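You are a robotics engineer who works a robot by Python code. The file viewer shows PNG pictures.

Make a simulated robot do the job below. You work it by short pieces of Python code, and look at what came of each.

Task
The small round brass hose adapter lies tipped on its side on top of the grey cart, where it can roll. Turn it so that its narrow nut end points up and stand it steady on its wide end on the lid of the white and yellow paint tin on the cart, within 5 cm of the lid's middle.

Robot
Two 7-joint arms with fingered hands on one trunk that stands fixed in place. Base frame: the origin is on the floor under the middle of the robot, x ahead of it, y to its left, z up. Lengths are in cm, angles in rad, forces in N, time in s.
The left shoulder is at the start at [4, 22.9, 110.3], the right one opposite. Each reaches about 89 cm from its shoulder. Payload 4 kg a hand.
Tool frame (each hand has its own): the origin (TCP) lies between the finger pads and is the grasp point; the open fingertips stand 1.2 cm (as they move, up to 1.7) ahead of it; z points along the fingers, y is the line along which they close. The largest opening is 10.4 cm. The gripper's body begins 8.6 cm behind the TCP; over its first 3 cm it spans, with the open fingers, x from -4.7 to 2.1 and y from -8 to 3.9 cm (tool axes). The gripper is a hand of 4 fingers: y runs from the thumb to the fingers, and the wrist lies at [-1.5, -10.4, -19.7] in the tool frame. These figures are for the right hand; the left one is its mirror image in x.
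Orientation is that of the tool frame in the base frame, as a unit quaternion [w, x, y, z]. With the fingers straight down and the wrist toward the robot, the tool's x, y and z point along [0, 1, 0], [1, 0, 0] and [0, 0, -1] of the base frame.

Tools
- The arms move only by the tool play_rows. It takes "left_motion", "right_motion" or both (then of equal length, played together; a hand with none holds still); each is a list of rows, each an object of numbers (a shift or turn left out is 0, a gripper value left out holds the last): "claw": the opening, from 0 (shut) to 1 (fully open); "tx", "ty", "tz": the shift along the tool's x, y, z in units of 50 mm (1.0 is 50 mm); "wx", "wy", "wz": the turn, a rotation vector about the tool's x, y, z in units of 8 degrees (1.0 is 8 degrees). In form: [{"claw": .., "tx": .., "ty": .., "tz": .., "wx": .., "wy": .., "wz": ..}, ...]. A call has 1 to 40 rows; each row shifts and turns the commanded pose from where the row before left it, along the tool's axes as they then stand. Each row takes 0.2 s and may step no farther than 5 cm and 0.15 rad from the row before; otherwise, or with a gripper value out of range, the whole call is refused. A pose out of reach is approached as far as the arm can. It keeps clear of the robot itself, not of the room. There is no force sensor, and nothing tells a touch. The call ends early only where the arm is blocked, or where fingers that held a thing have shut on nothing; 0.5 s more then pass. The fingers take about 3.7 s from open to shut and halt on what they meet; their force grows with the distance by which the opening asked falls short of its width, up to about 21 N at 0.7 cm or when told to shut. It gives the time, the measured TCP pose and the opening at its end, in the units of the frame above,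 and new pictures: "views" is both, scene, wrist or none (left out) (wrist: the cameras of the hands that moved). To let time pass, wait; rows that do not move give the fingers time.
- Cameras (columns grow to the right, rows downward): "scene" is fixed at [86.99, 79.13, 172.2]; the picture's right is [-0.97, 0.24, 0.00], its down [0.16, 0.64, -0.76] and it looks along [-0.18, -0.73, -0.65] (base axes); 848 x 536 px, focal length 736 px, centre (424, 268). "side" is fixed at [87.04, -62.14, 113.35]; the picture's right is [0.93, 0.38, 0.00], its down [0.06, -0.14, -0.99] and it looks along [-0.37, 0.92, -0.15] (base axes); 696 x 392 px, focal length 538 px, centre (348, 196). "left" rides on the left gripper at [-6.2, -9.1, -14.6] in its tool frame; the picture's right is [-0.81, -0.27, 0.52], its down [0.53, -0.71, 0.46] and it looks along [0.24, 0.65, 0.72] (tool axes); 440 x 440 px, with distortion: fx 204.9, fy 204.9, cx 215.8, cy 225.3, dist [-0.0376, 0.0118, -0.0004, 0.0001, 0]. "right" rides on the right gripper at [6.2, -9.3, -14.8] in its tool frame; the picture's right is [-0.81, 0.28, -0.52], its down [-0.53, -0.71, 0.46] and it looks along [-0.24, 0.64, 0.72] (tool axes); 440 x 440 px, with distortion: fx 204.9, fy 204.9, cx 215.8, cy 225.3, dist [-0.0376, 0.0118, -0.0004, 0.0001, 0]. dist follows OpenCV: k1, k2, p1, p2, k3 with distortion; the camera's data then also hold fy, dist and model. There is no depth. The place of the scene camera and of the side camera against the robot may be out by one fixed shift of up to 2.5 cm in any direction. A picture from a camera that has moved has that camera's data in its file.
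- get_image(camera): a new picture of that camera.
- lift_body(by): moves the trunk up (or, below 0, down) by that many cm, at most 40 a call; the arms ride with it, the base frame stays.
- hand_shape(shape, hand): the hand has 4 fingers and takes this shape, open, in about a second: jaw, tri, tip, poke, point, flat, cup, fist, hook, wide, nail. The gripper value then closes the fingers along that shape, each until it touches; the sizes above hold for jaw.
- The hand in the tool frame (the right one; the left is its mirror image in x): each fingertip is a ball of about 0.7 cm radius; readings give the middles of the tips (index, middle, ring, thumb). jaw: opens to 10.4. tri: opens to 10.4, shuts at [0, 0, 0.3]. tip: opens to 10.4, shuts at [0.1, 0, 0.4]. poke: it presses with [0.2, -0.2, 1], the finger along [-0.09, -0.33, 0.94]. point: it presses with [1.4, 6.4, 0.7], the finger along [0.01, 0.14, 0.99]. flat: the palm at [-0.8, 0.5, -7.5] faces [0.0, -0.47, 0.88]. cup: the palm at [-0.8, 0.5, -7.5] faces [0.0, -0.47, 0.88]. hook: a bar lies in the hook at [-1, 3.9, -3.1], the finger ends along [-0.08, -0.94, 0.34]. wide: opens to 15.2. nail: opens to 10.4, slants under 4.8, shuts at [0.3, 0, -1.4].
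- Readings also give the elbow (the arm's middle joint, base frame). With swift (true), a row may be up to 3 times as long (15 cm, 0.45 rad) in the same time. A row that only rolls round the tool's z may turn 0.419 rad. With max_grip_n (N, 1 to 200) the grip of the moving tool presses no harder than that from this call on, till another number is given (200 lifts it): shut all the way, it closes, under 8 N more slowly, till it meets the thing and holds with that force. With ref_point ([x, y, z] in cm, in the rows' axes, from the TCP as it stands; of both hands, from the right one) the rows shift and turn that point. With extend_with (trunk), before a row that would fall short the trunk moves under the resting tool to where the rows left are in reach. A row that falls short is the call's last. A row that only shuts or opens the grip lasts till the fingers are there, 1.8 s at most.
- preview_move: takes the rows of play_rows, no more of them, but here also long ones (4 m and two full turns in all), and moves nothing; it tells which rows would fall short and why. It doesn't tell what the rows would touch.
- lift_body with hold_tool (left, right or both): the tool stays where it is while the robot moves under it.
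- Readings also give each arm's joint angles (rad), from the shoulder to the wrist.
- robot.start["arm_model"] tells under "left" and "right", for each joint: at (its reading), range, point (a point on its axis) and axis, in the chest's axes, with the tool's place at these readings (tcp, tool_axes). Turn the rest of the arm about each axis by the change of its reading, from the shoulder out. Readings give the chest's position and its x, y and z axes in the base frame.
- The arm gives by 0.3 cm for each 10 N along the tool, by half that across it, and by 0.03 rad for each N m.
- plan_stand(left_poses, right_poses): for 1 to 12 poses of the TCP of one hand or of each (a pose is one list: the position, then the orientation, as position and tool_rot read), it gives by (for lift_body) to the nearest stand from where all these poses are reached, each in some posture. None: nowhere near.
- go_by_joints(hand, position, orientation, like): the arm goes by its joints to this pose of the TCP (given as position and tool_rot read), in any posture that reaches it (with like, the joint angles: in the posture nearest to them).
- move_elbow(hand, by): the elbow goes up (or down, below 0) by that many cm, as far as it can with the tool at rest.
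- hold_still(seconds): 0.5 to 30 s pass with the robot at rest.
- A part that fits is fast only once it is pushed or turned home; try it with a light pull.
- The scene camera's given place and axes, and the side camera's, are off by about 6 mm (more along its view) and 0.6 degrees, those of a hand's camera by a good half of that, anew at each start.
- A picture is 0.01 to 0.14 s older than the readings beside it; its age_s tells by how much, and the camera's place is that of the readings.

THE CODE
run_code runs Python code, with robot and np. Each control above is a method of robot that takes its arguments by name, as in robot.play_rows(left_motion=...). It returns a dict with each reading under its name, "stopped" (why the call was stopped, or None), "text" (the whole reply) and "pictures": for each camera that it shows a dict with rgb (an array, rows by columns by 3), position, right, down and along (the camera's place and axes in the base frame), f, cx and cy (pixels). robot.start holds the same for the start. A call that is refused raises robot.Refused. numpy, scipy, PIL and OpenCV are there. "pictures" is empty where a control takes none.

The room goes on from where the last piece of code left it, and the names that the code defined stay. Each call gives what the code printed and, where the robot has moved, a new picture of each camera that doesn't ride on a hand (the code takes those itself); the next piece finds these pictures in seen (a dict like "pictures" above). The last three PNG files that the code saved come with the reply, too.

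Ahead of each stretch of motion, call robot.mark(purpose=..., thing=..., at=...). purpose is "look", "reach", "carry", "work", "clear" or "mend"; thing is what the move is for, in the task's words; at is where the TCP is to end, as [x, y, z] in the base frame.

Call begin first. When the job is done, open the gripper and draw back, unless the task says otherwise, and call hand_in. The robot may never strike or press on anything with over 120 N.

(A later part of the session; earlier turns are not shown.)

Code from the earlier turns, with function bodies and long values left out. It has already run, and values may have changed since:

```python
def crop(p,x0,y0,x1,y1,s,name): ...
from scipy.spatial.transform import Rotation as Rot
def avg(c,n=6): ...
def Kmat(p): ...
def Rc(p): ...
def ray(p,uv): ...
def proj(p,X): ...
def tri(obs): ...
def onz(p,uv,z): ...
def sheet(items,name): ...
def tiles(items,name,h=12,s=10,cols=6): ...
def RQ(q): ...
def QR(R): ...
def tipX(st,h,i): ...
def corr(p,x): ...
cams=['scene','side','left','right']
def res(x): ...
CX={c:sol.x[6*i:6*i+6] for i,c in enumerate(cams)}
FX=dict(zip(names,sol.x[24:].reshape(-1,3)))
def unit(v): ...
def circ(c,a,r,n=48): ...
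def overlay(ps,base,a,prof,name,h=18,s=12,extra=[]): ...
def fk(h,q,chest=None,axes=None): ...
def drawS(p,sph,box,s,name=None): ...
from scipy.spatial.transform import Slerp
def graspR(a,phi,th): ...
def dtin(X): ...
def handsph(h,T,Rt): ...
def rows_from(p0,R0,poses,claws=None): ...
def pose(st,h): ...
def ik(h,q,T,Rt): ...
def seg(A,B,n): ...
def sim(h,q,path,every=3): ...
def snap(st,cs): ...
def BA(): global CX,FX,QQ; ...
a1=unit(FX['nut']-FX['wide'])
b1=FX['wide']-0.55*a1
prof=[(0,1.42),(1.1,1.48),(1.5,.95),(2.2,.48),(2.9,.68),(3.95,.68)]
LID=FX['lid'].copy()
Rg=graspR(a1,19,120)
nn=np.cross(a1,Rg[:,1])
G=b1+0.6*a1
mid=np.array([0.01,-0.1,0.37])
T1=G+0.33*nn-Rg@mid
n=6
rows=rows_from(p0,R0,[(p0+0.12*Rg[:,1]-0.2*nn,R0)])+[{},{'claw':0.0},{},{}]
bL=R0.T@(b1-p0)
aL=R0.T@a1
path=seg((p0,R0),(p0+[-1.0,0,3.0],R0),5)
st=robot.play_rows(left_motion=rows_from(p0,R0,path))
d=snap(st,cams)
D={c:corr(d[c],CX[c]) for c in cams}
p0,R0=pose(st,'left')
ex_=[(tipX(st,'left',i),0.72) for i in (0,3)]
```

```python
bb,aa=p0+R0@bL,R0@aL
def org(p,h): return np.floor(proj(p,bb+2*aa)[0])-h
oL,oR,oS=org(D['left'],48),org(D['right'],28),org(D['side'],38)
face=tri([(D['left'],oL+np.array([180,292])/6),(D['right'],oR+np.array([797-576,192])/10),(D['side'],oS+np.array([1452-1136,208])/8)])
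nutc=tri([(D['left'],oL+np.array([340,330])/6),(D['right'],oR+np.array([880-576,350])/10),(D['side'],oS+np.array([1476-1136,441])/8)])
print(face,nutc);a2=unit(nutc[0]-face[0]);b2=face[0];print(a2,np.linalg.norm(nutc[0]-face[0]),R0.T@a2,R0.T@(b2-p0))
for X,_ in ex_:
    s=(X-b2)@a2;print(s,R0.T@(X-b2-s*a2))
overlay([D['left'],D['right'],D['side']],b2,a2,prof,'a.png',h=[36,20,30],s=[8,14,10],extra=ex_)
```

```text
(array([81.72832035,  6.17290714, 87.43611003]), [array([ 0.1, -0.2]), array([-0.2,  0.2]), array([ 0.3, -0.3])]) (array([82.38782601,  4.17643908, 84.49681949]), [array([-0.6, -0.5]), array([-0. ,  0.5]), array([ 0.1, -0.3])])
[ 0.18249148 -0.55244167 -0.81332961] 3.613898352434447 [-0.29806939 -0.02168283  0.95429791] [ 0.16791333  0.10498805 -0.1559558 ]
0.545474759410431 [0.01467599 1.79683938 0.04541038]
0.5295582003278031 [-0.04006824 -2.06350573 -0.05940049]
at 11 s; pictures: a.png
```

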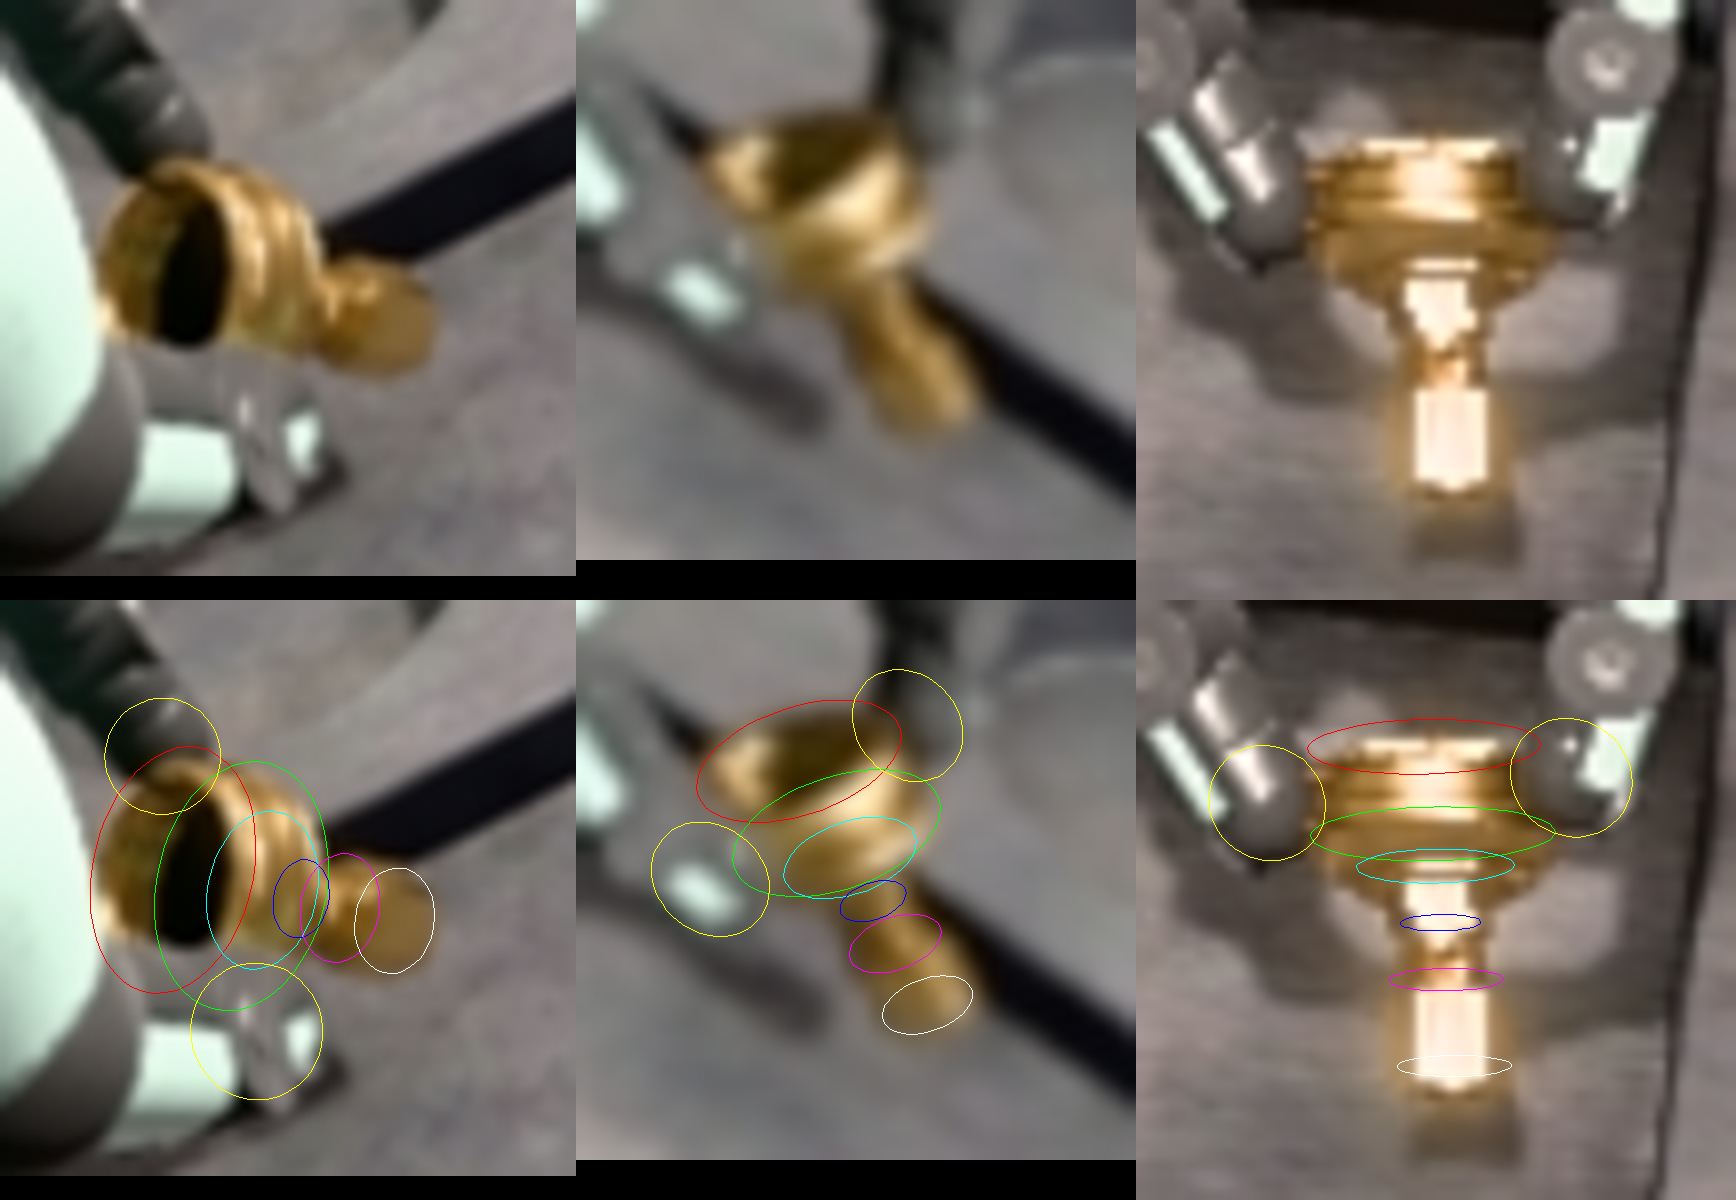

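```python
robot.mark(purpose='mend',thing='brass hose adapter',at=[77.5,16,84.3])
aT=unit([0,-0.968,-0.249]);Rl=graspR(aT,1,120);pin=np.array([0,-0.04,0.35])
def bez(pts,R0,R1,n):
    from math import comb
    pts=np.array(pts,float);k=len(pts)-1;sl=Slerp([0,1],Rot.from_matrix([R0,R1]));u=np.arange(1,n+1)/n;u=0.5-0.5*np.cos(np.pi*u)
    return [(sum(comb(k,i)*t**i*(1-t)**(k-i)*pts[i] for i in range(k+1)),sl(min(t,1)).as_matrix()) for t in u]
p0,R0=pose(st,'left');T2=np.array([77.5,11.3,86.15])-Rl@pin
path=bez([p0,[77.8,7.5,87.3],T2],R0,Rl,9)
print([round(min(dtin(X)-r for n,X,r in handsph('left',*pp)),1) for pp in path])
st=robot.play_rows(left_motion=rows_from(p0,R0,path));print(st['text'][:320],T2)
bL,aL=R0.T@(b2-p0)+0.12*R0.T@a2,R0.T@a2
def look(h=[36,20,30,24],s=[6,11,7,9],b=None,a=None):
    global d,D,p0,R0,ex_
    d=snap(st,cams);D={c:corr(d[c],CX[c]) for c in cams}
    p0,R0=pose(st,'left');ex_=[(tipX(st,'left',i),0.72) for i in (0,3)]
    overlay([D['left'],D['right'],D['side'],D['scene']],p0+R0@bL if b is None else b,R0@aL if a is None else a,prof,'a.png',h=h,s=s,extra=ex_)
look();print(R0@aL)
```

```text
[np.float64(5.1), np.float64(5.4), np.float64(5.9), np.float64(6.6), np.float64(7.4), np.float64(8.1), np.float64(8.8), np.float64(9.3), np.float64(9.5)]
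clock: 13.6
left_position: [77.56, 11.32, 86.38]
left_tool_rot: [0.101, 0.702, 0.7, -0.089]
left_width: 2.31
left_shape: tip
left_fingertips: [[-0.01, 1.8, 0.44], [0.85, -0.2, -5.9], [2.47, -0.49, -6.52], [-0.03, -1.97, 0.29]]
left_joint angles: [1.405, 0.325, -1.086, 0.942, 1.031, -1.11, 0.637]
left_elbow: [37.33, 31. [77.53470393 11.3938093  86.48778018]
[-0.00751565 -0.54130008 -0.8407959 ]
at 14 s; pictures: scene, side, a.png
```

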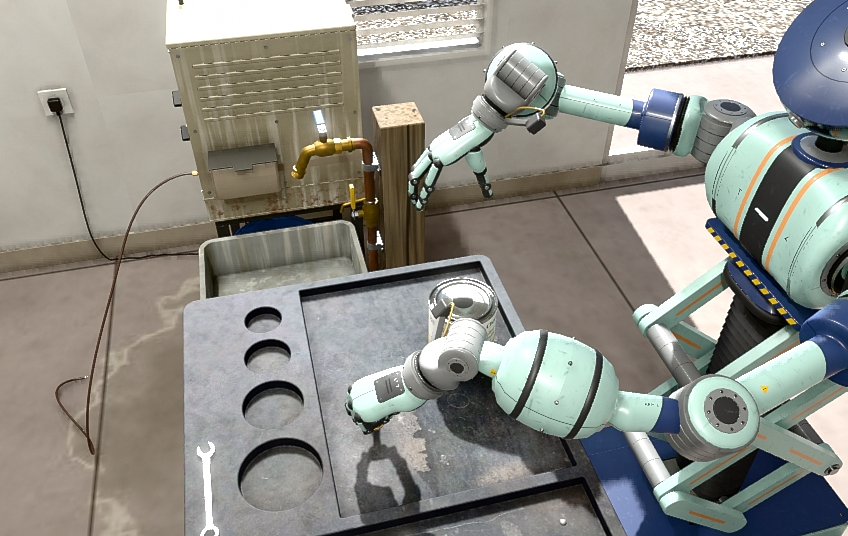

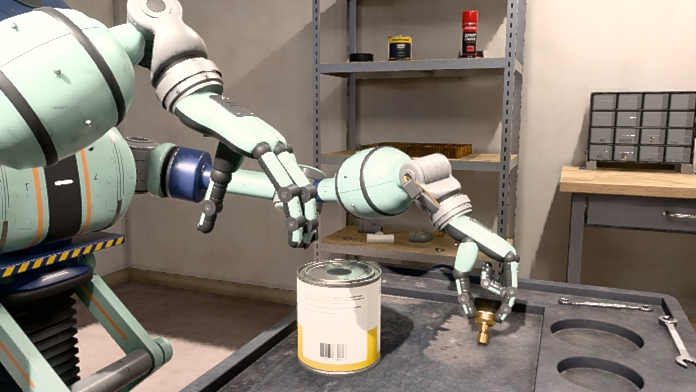

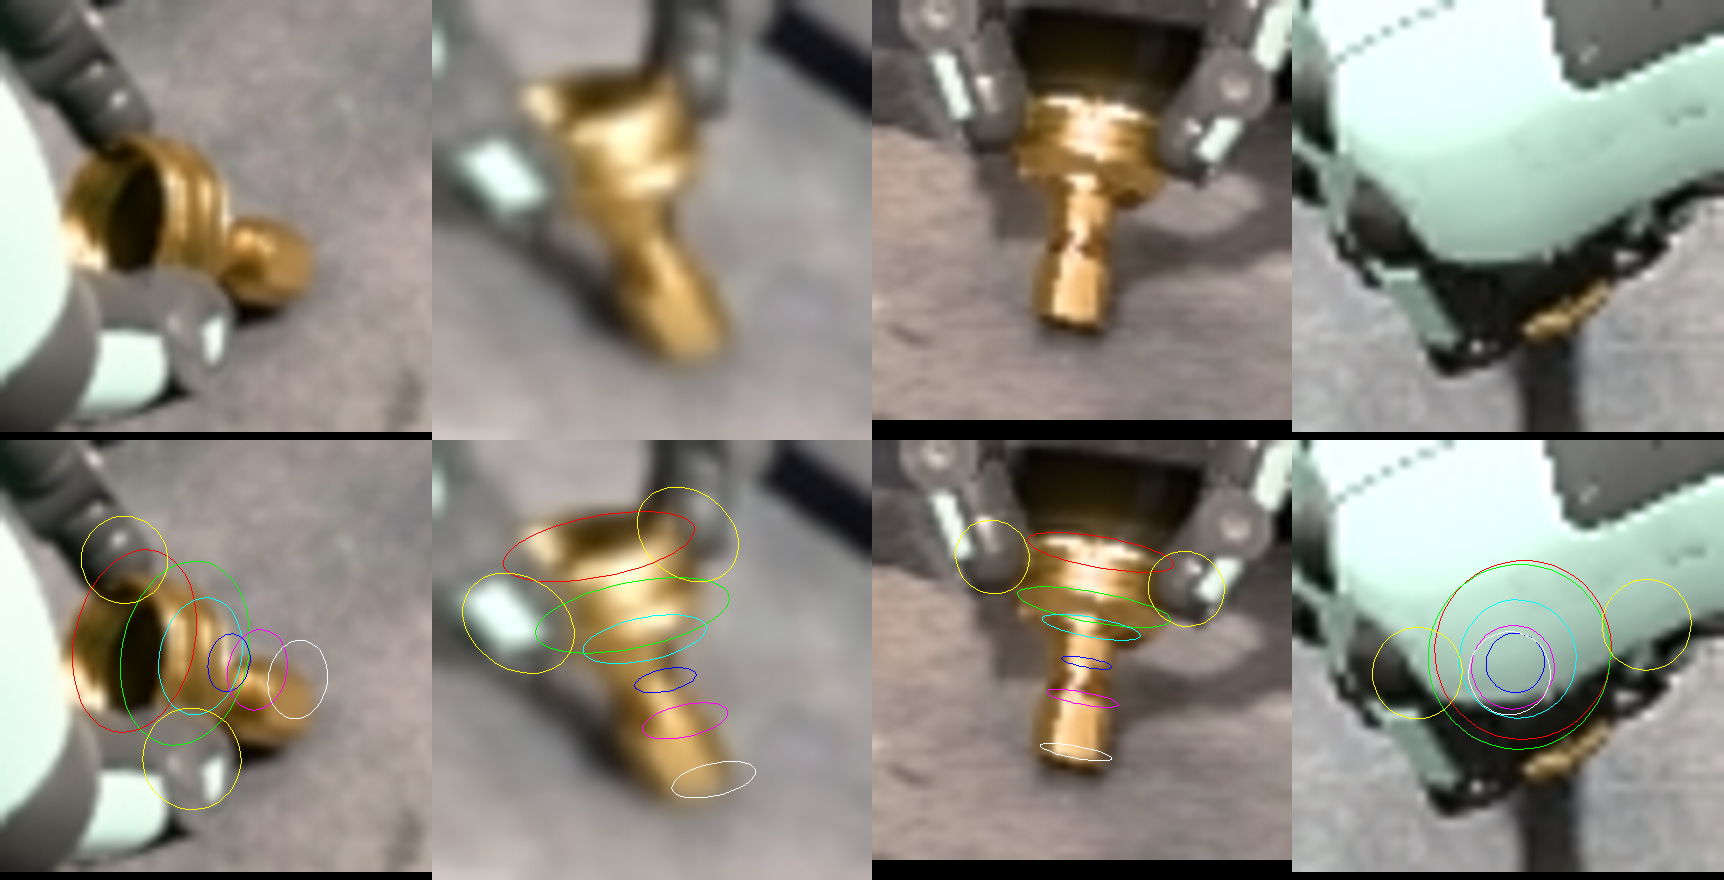

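```python
bb,aa=p0+R0@bL,R0@aL
oL,oR,oS=org(D['left'],36),org(D['right'],20),org(D['side'],30)
face=tri([(D['left'],oL+np.array([120,218])/6),(D['right'],oR+np.array([600-432,97])/11),(D['side'],oS+np.array([1092-872,110])/7)])
nutc=tri([(D['left'],oL+np.array([272,262])/6),(D['right'],oR+np.array([680-432,315])/11),(D['side'],oS+np.array([1076-872,295])/7)])
print(face,nutc);a3=unit(nutc[0]-face[0]);print(a3)
if a3[1]<-0.3:
    path=bez([p0,np.array([77.5,14.0,85.7])-Rl@pin,np.array([77.5,15.0,83.97])-Rl@pin],R0,Rl,8)
    st=robot.play_rows(left_motion=rows_from(p0,R0,path));print(st['text'][:320])
    p0,R0=pose(st,'left');bb=p0+R0@pin-0.35*aT;aa=aT
    look(b=bb,a=aa)
```

```text
(array([77.54692363, 11.60200618, 86.41804164]), [array([ 0.8, -1.7]), array([-1.3,  0.4]), array([ 0.5, -0.3])]) (array([77.49524594,  9.89086064, 83.17118793]), [array([-0.6, -1. ]), array([-0.2,  0.3]), array([-0.4, -0. ])])
[-0.0140791  -0.46618559 -0.88457491]
clock: 15.7
left_position: [77.58, 14.9, 84.52]
left_tool_rot: [0.103, 0.701, 0.7, -0.09]
left_width: 2.33
left_shape: tip
left_fingertips: [[-0.01, 1.8, 0.44], [0.85, -0.2, -5.9], [2.47, -0.49, -6.52], [0.04, -2.04, 0.25]]
left_joint angles: [1.361, 0.387, -1.059, 0.958, 1.047, -1.08, 0.576]
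left_elbow: [36.34, 33.25,
at 16 s; pictures: scene, side, a.png
```

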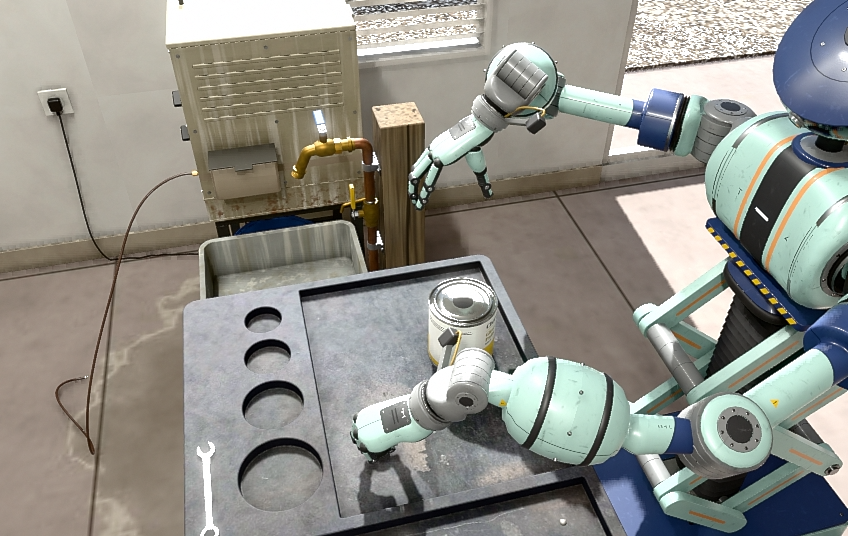

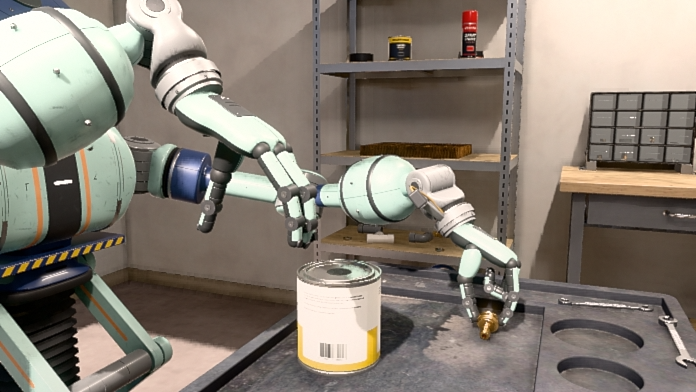

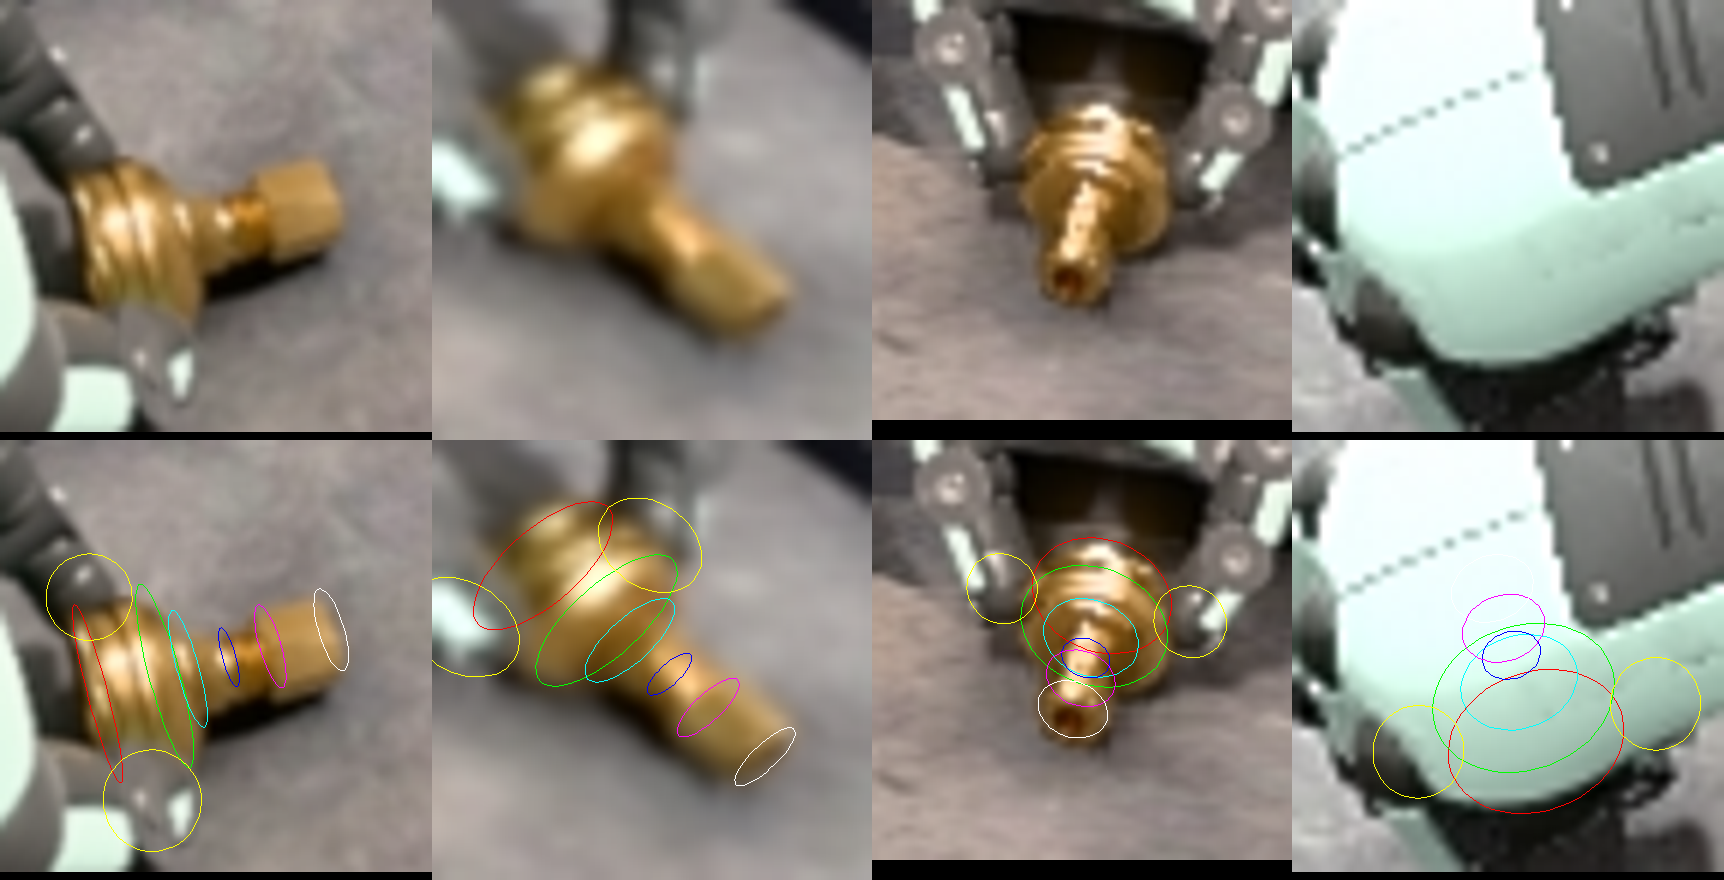

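```python
st=robot.play_rows(left_motion=[{'claw':0.38},{}]);print(st['text'][:320])
look(b=bb,a=aa)
```

```text
clock: 17.6
left_position: [77.51, 14.98, 84.54]
left_tool_rot: [0.102, 0.701, 0.7, -0.089]
left_width: 3.87
left_shape: tip
left_fingertips: [[-0.05, 2.78, 0.39], [0.8, -0.42, -4.79], [2.51, -0.65, -5.56], [-0.01, -2.8, 0.36]]
left_joint angles: [1.36, 0.387, -1.061, 0.958, 1.047, -1.08, 0.576]
left_elbow: [36.39, 33.
at 18 s; pictures: scene, side, a.png
```

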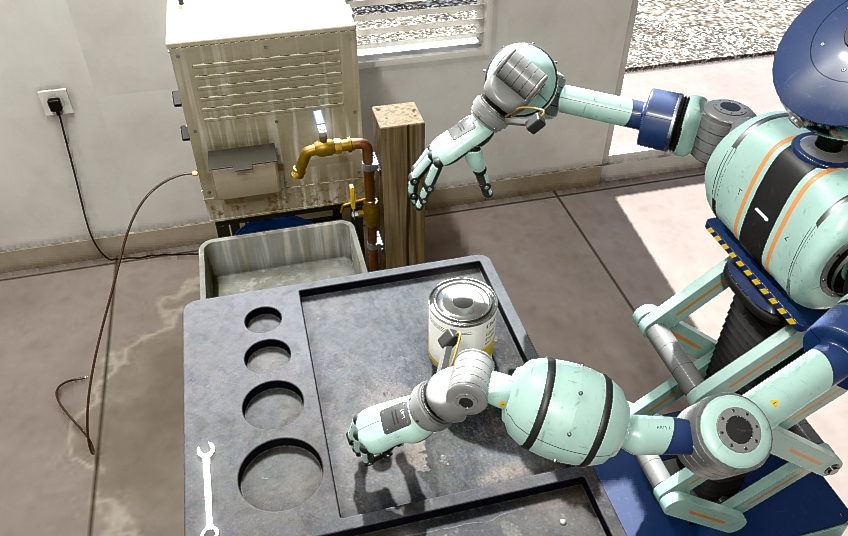

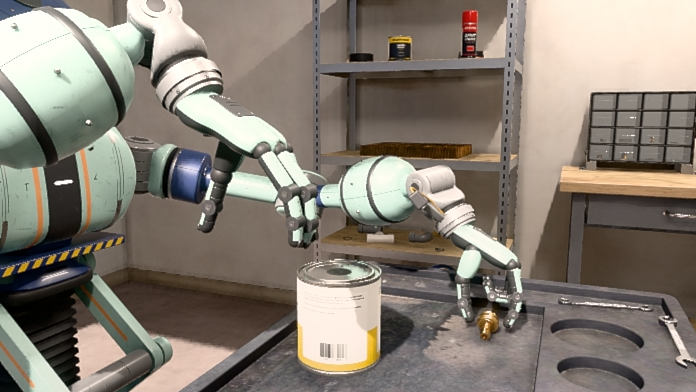

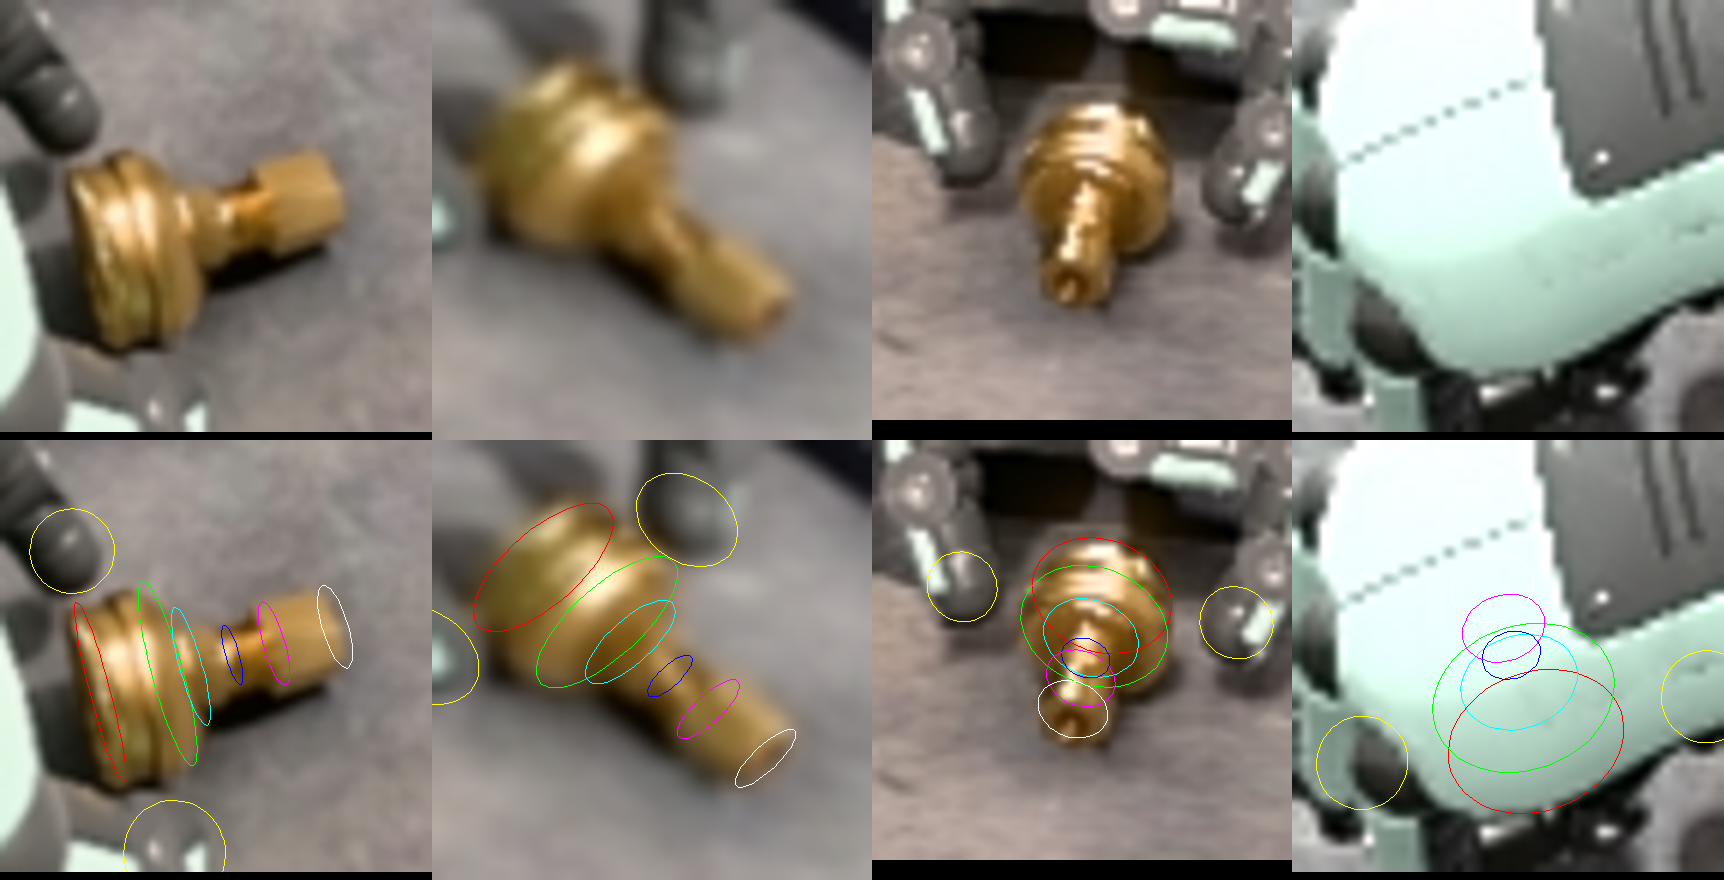

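```python
oL,oR,oS=org(D['left'],36),org(D['right'],20),org(D['side'],30)
wc=tri([(D['left'],oL+np.array([127,250])/6),(D['right'],oR+np.array([567-432,152])/11),(D['side'],oS+np.array([1096-872,178])/7)])
nutc=tri([(D['left'],oL+np.array([297,200])/6),(D['right'],oR+np.array([730-432,288])/11),(D['side'],oS+np.array([1077-872,264])/7)])
print(wc,nutc);a4=unit(nutc[0]-wc[0]);b4=nutc[0]-3.4*a4;print(a4,b4)
Rn=graspR(a4,2,97);Gn=b4+3.3*a4;Tn=Gn+[0,0,0.03]-Rn@np.array([0,-0.05,0.36])
path=bez([p0,(p0+Tn)/2+[0,0,0.2],Tn],R0,Rn,7)
print([round(min(dtin(X)-r for n,X,r in handsph('left',*pp)),1) for pp in path])
rows=rows_from(p0,R0,path,[None,None,None,None,.33,.27,.24])
pv=robot.preview_move(left_motion=rows)['text'];print(pv)
if pv.startswith('every'):
    robot.mark(purpose='reach',thing='narrow nut end of the brass hose adapter',at=[float(x) for x in Tn])
    st=robot.play_rows(left_motion=rows);print(st['text'][:320],Tn)
    look(b=b4,a=a4,h=[44,24,30,24],s=[5,9,7,9])
    nn=np.cross(a4,Rn[:,1])
    for X,_ in ex_: print(X.round(2),'s,p,n',((X-b4)@a4).round(2),((X-b4)@Rn[:,1]).round(2),((X-b4)@nn).round(2))
```

```text
(array([77.53778116, 14.76444175, 83.99275121]), [array([-0.1, -0. ]), array([0.1, 0.4]), array([ 0.3, -0.4])]) (array([77.60105299, 11.97567401, 83.24831051]), [array([-0.2,  0.1]), array([0.1, 0.6]), array([ 0.5, -0.7])])
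[ 0.02191526 -0.96593651 -0.25784953] [77.52654111 15.25985814 84.12499891]
[np.float64(9.9), np.float64(8.7), np.float64(7.1), np.float64(5.4), np.float64(3.9), np.float64(2.9), np.float64(2.6)]
every row is in reach
left fingertips at the last pose, as now bent (base frame): [[80.3, 12.2, 83.3], [77.1, 12.3, 88.5], [76.7, 13.9, 89.5], [74.8, 12.1, 83.2]]
clock: 19.5
left_position: [77.65, 12.18, 83.7]
left_tool_rot: [-0.036, 0.7, 0.711, 0.061]
left_width: 2.76
left_shape: tip
left_fingertips: [[-0.19, 1.4, 0.14], [0.87, -0.39, -4.93], [2.49, -0.69, -5.74], [0.02, -1.64, 0.14]]
left_joint angles: [1.452, 0.208, -1.262, 0.887, 0.77, -1.234, 0.663]
left_elbow: [38.35, 27. [77.63748844 12.02299279 83.66211773]
[79.06 12.03 83.59] s,p,n 3.29 1.47 0.27
[76.02 12.2  83.5 ] s,p,n 3.08 -1.57 0.24
at 19 s; pictures: scene, side, a.png
```

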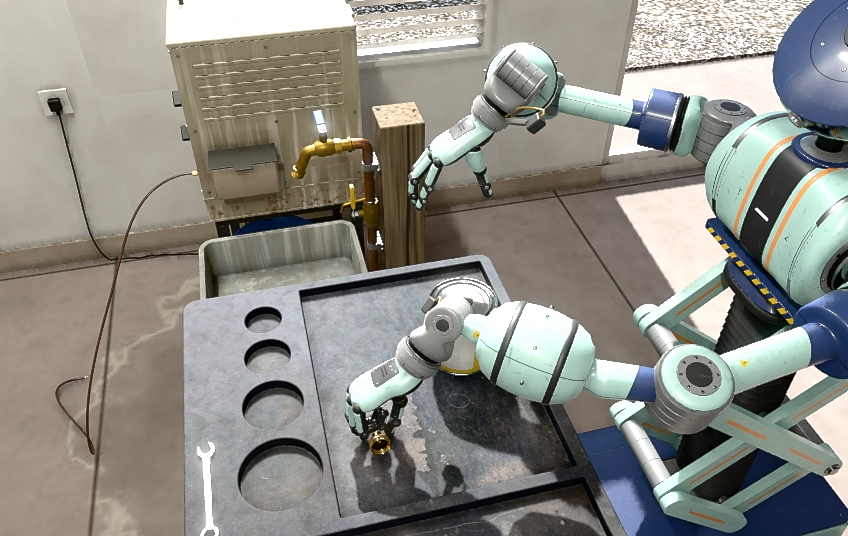

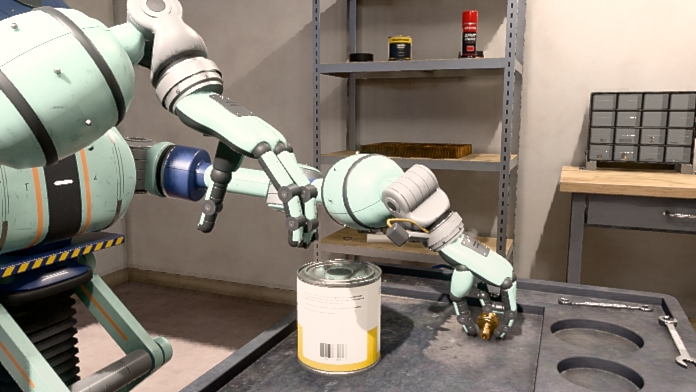

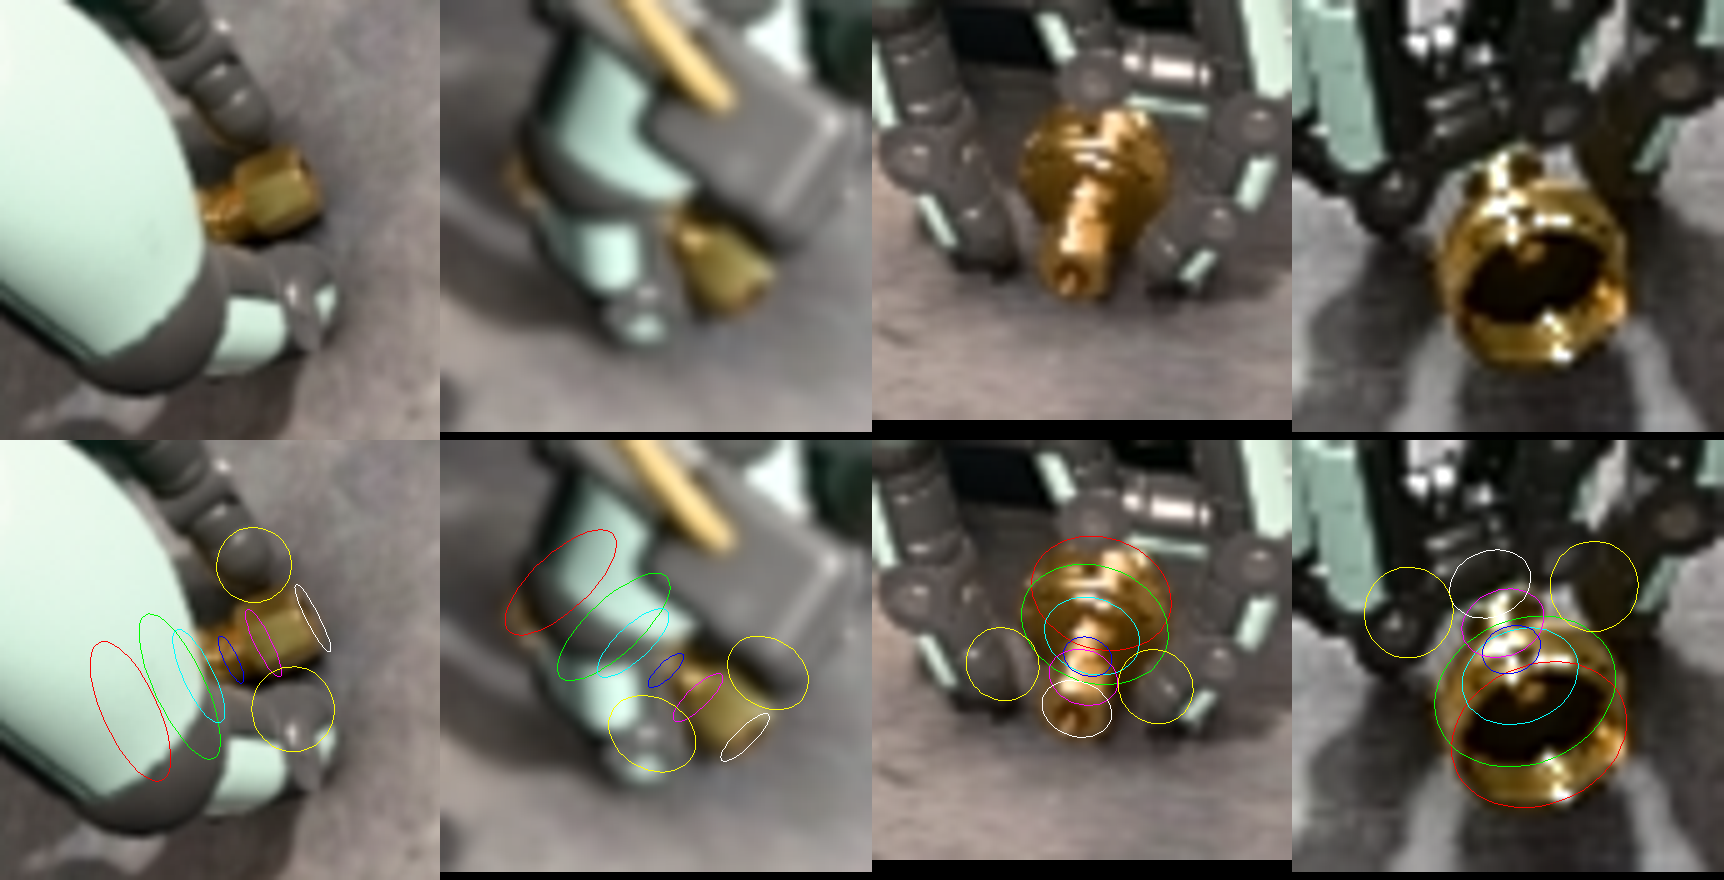

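```python
r=robot.get_image(camera='left');print(r['text'][:500]);print(r.keys())
if 'left_position' in r:
    st=r
    look(b=b4,a=a4,h=[44,24,30,24],s=[5,9,7,9])
    for X,_ in ex_: print(X.round(2),'s,p,n',((X-b4)@a4).round(2),((X-b4)@Rn[:,1]).round(2),((X-b4)@nn).round(2))
sheet([(d['side'],455,295,520,350,14),(d['left'],185,225,265,305,10)],'b.png')
```

```text
taken
dict_keys(['stopped', 'text', 'taken', 'pictures'])
at 19 s; pictures: b.png
```

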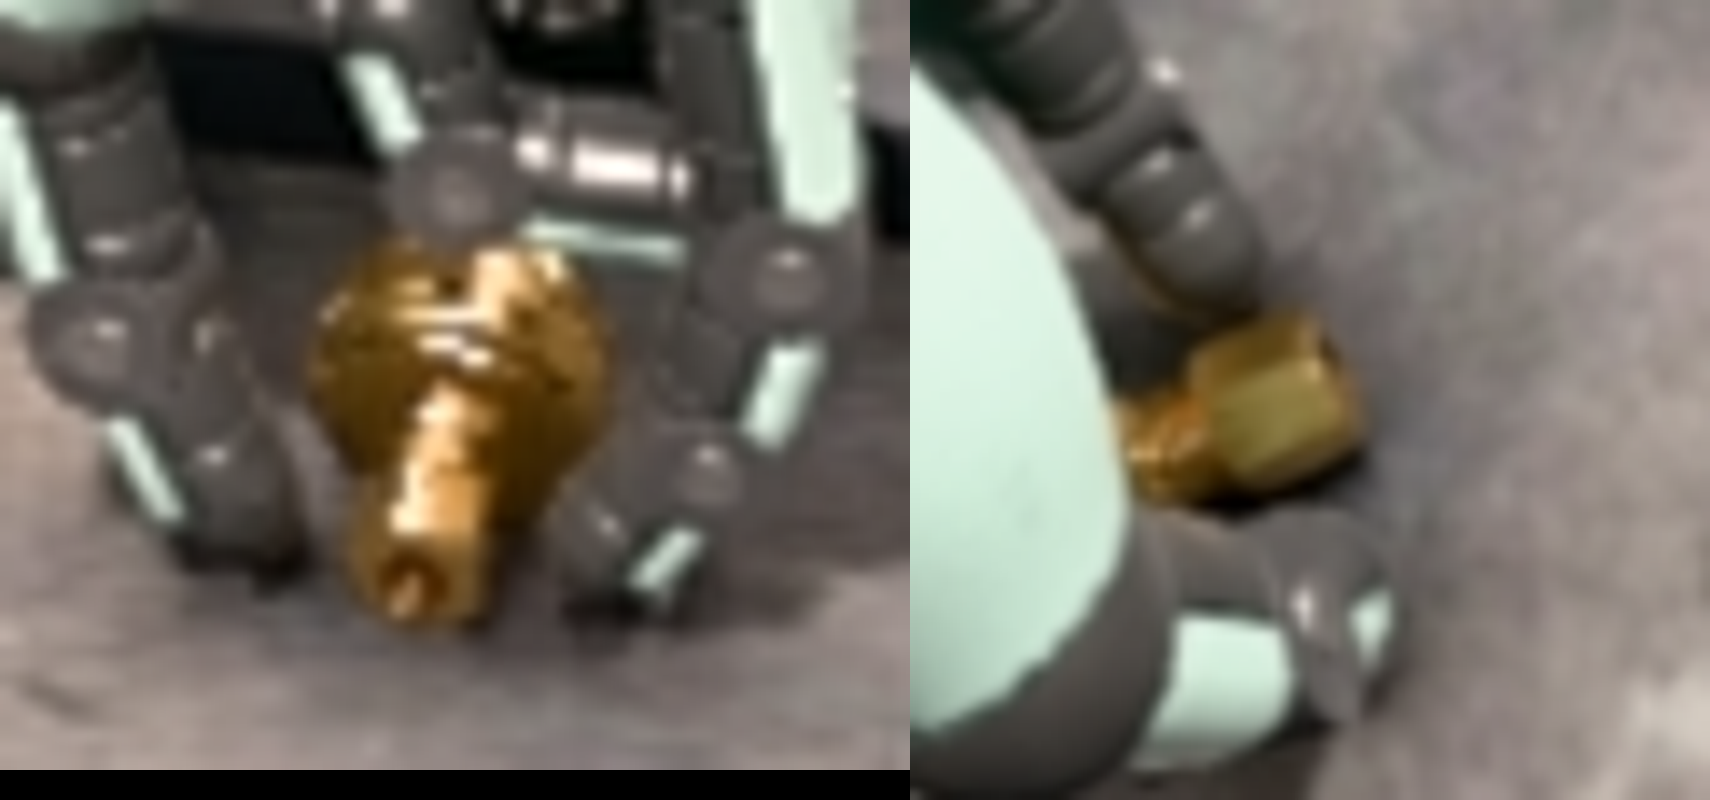

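```python
st=robot.play_rows(left_motion=[{'claw':0.0},{},{}],max_grip_n=7.5);print(st['text'][:320])
look(b=b4,a=a4,h=[44,24,30,24],s=[5,9,7,9])
for X,_ in ex_: print(X.round(2),'s,p,n',((X-b4)@a4).round(2),((X-b4)@Rn[:,1]).round(2),((X-b4)@nn).round(2))
sheet([(d['side'],455,295,520,350,14),(d['left'],185,225,265,305,10)],'b.png')
```

```text
clock: 21.6
left_position: [77.67, 12.15, 83.65]
left_tool_rot: [-0.036, 0.7, 0.711, 0.061]
left_width: 1.38
left_shape: tip
left_fingertips: [[-0.11, 1.25, 0.33], [0.91, -0.35, -5.53], [2.49, -0.62, -6.44], [0.01, -1.07, 0.21]]
left_joint angles: [1.45, 0.208, -1.262, 0.885, 0.77, -1.234, 0.663]
left_elbow: [38.35, 27
[78.93 12.1  83.35] s,p,n 3.28 1.34 0.03
[76.61 12.17 83.4 ] s,p,n 3.15 -0.98 0.13
at 22 s; pictures: scene, side, a.png, b.png
```

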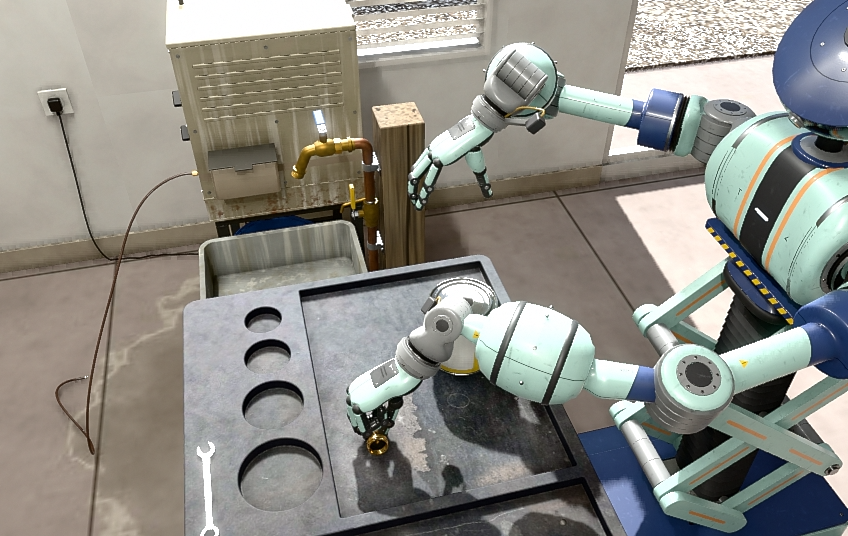

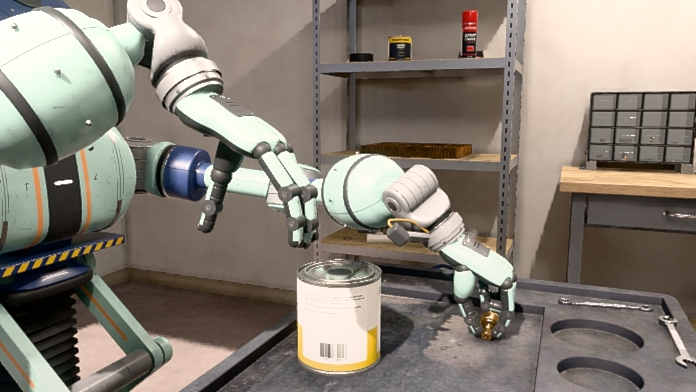

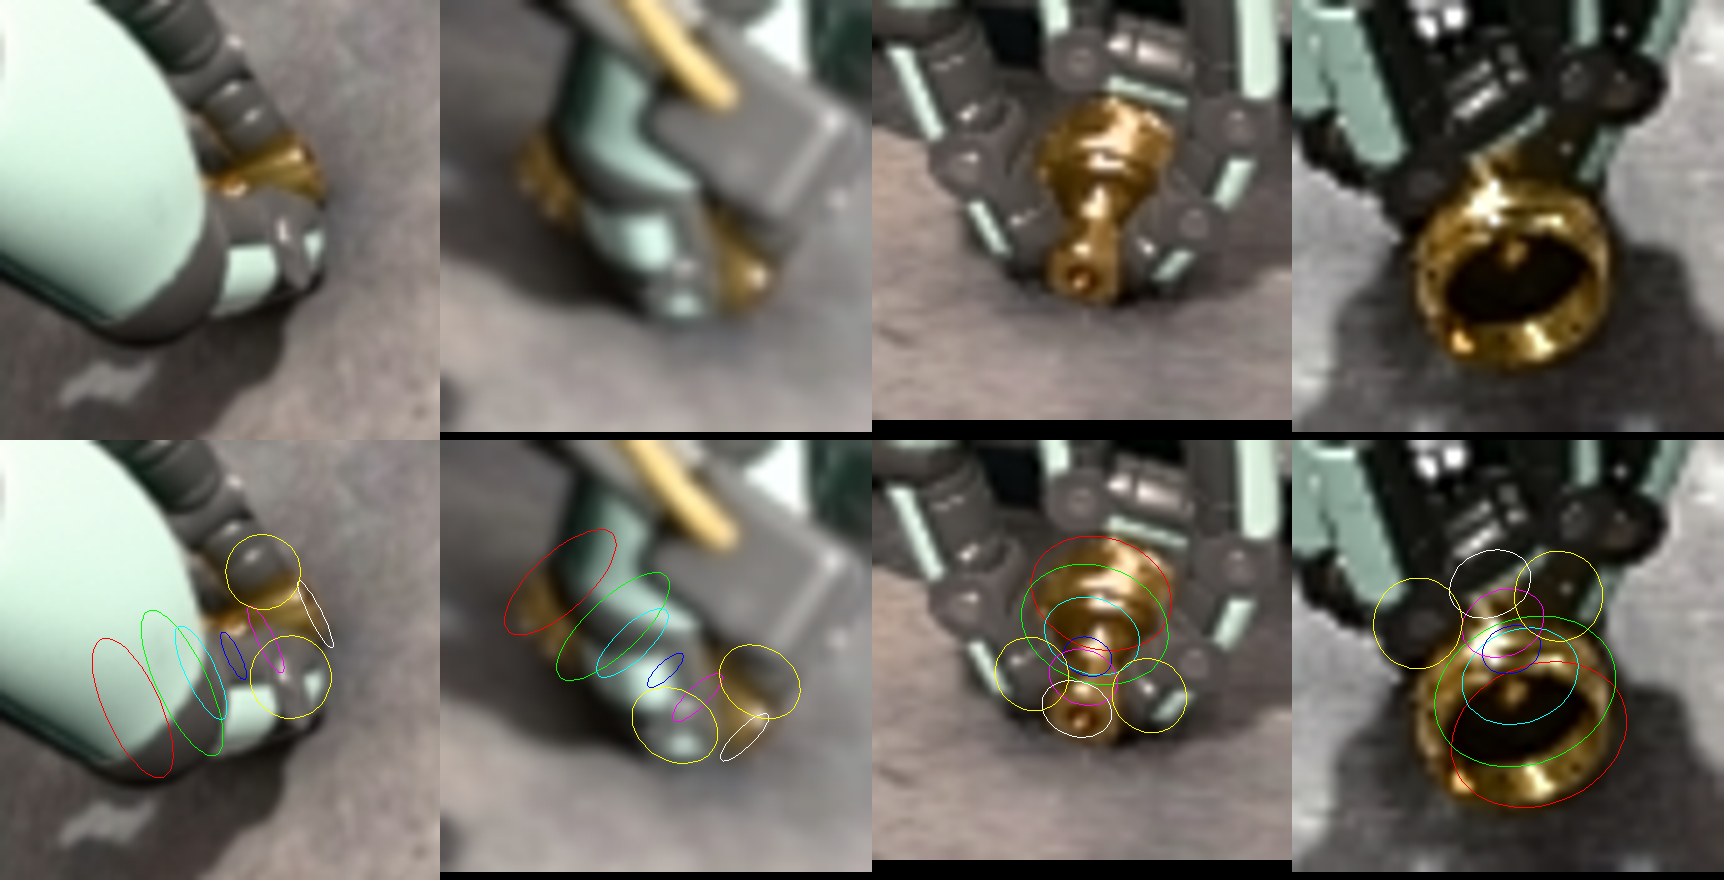

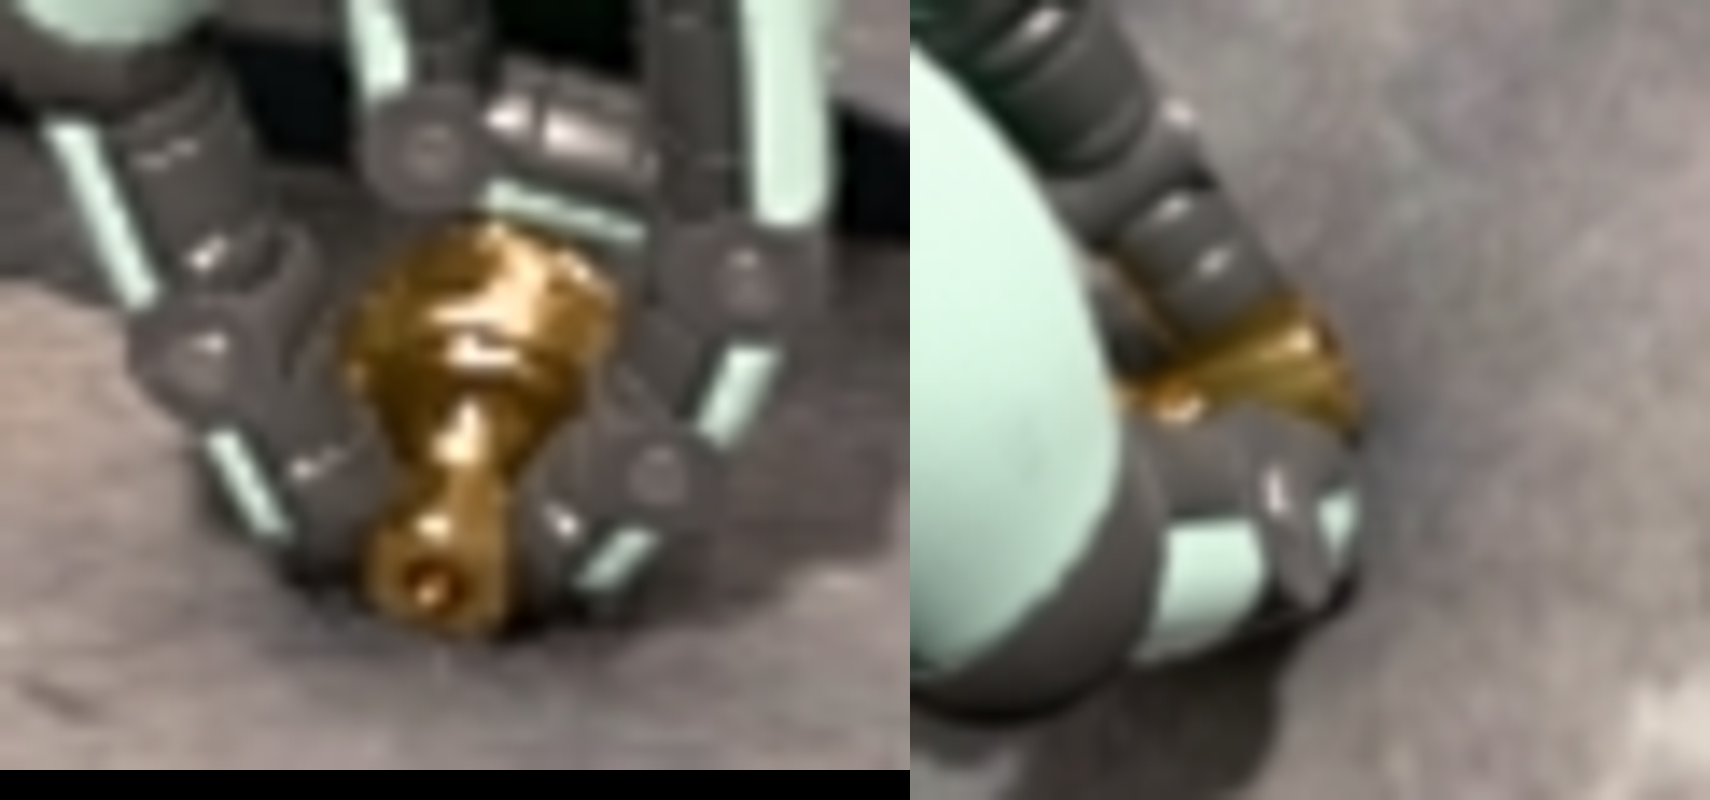

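```python
robot.mark(purpose='carry',thing='brass hose adapter',at=[float(LID[0]),float(LID[1]),float(LID[2]+3.7)])
Rv=graspR(a4,1,104)
path=bez([p0,p0+[0,0,3.0],p0+[0,3.0,3.3]],R0,Rv,7)
st=robot.play_rows(left_motion=rows_from(p0,R0,path));print(st['text'][:320])
p0,R0=pose(st,'left');aa=np.array([0,0,1.]);bb=p0+R0@np.array([-0.05,0.09,0.27])-3.25*aa
look(b=bb,a=aa,h=[44,24,30,24],s=[5,9,7,9])
```

```text
clock: 23.3
left_position: [77.43, 15.09, 86.94]
left_tool_rot: [0.0, 0.701, 0.713, 0.01]
left_width: 1.4
left_shape: tip
left_fingertips: [[-0.11, 1.25, 0.33], [0.89, -0.3, -5.84], [2.52, -0.51, -6.59], [0.01, -1.07, 0.21]]
left_joint angles: [1.482, 0.305, -1.206, 0.923, 0.908, -1.229, 0.611]
left_elbow: [37.55, 30.4
at 23 s; pictures: scene, side, a.png
```

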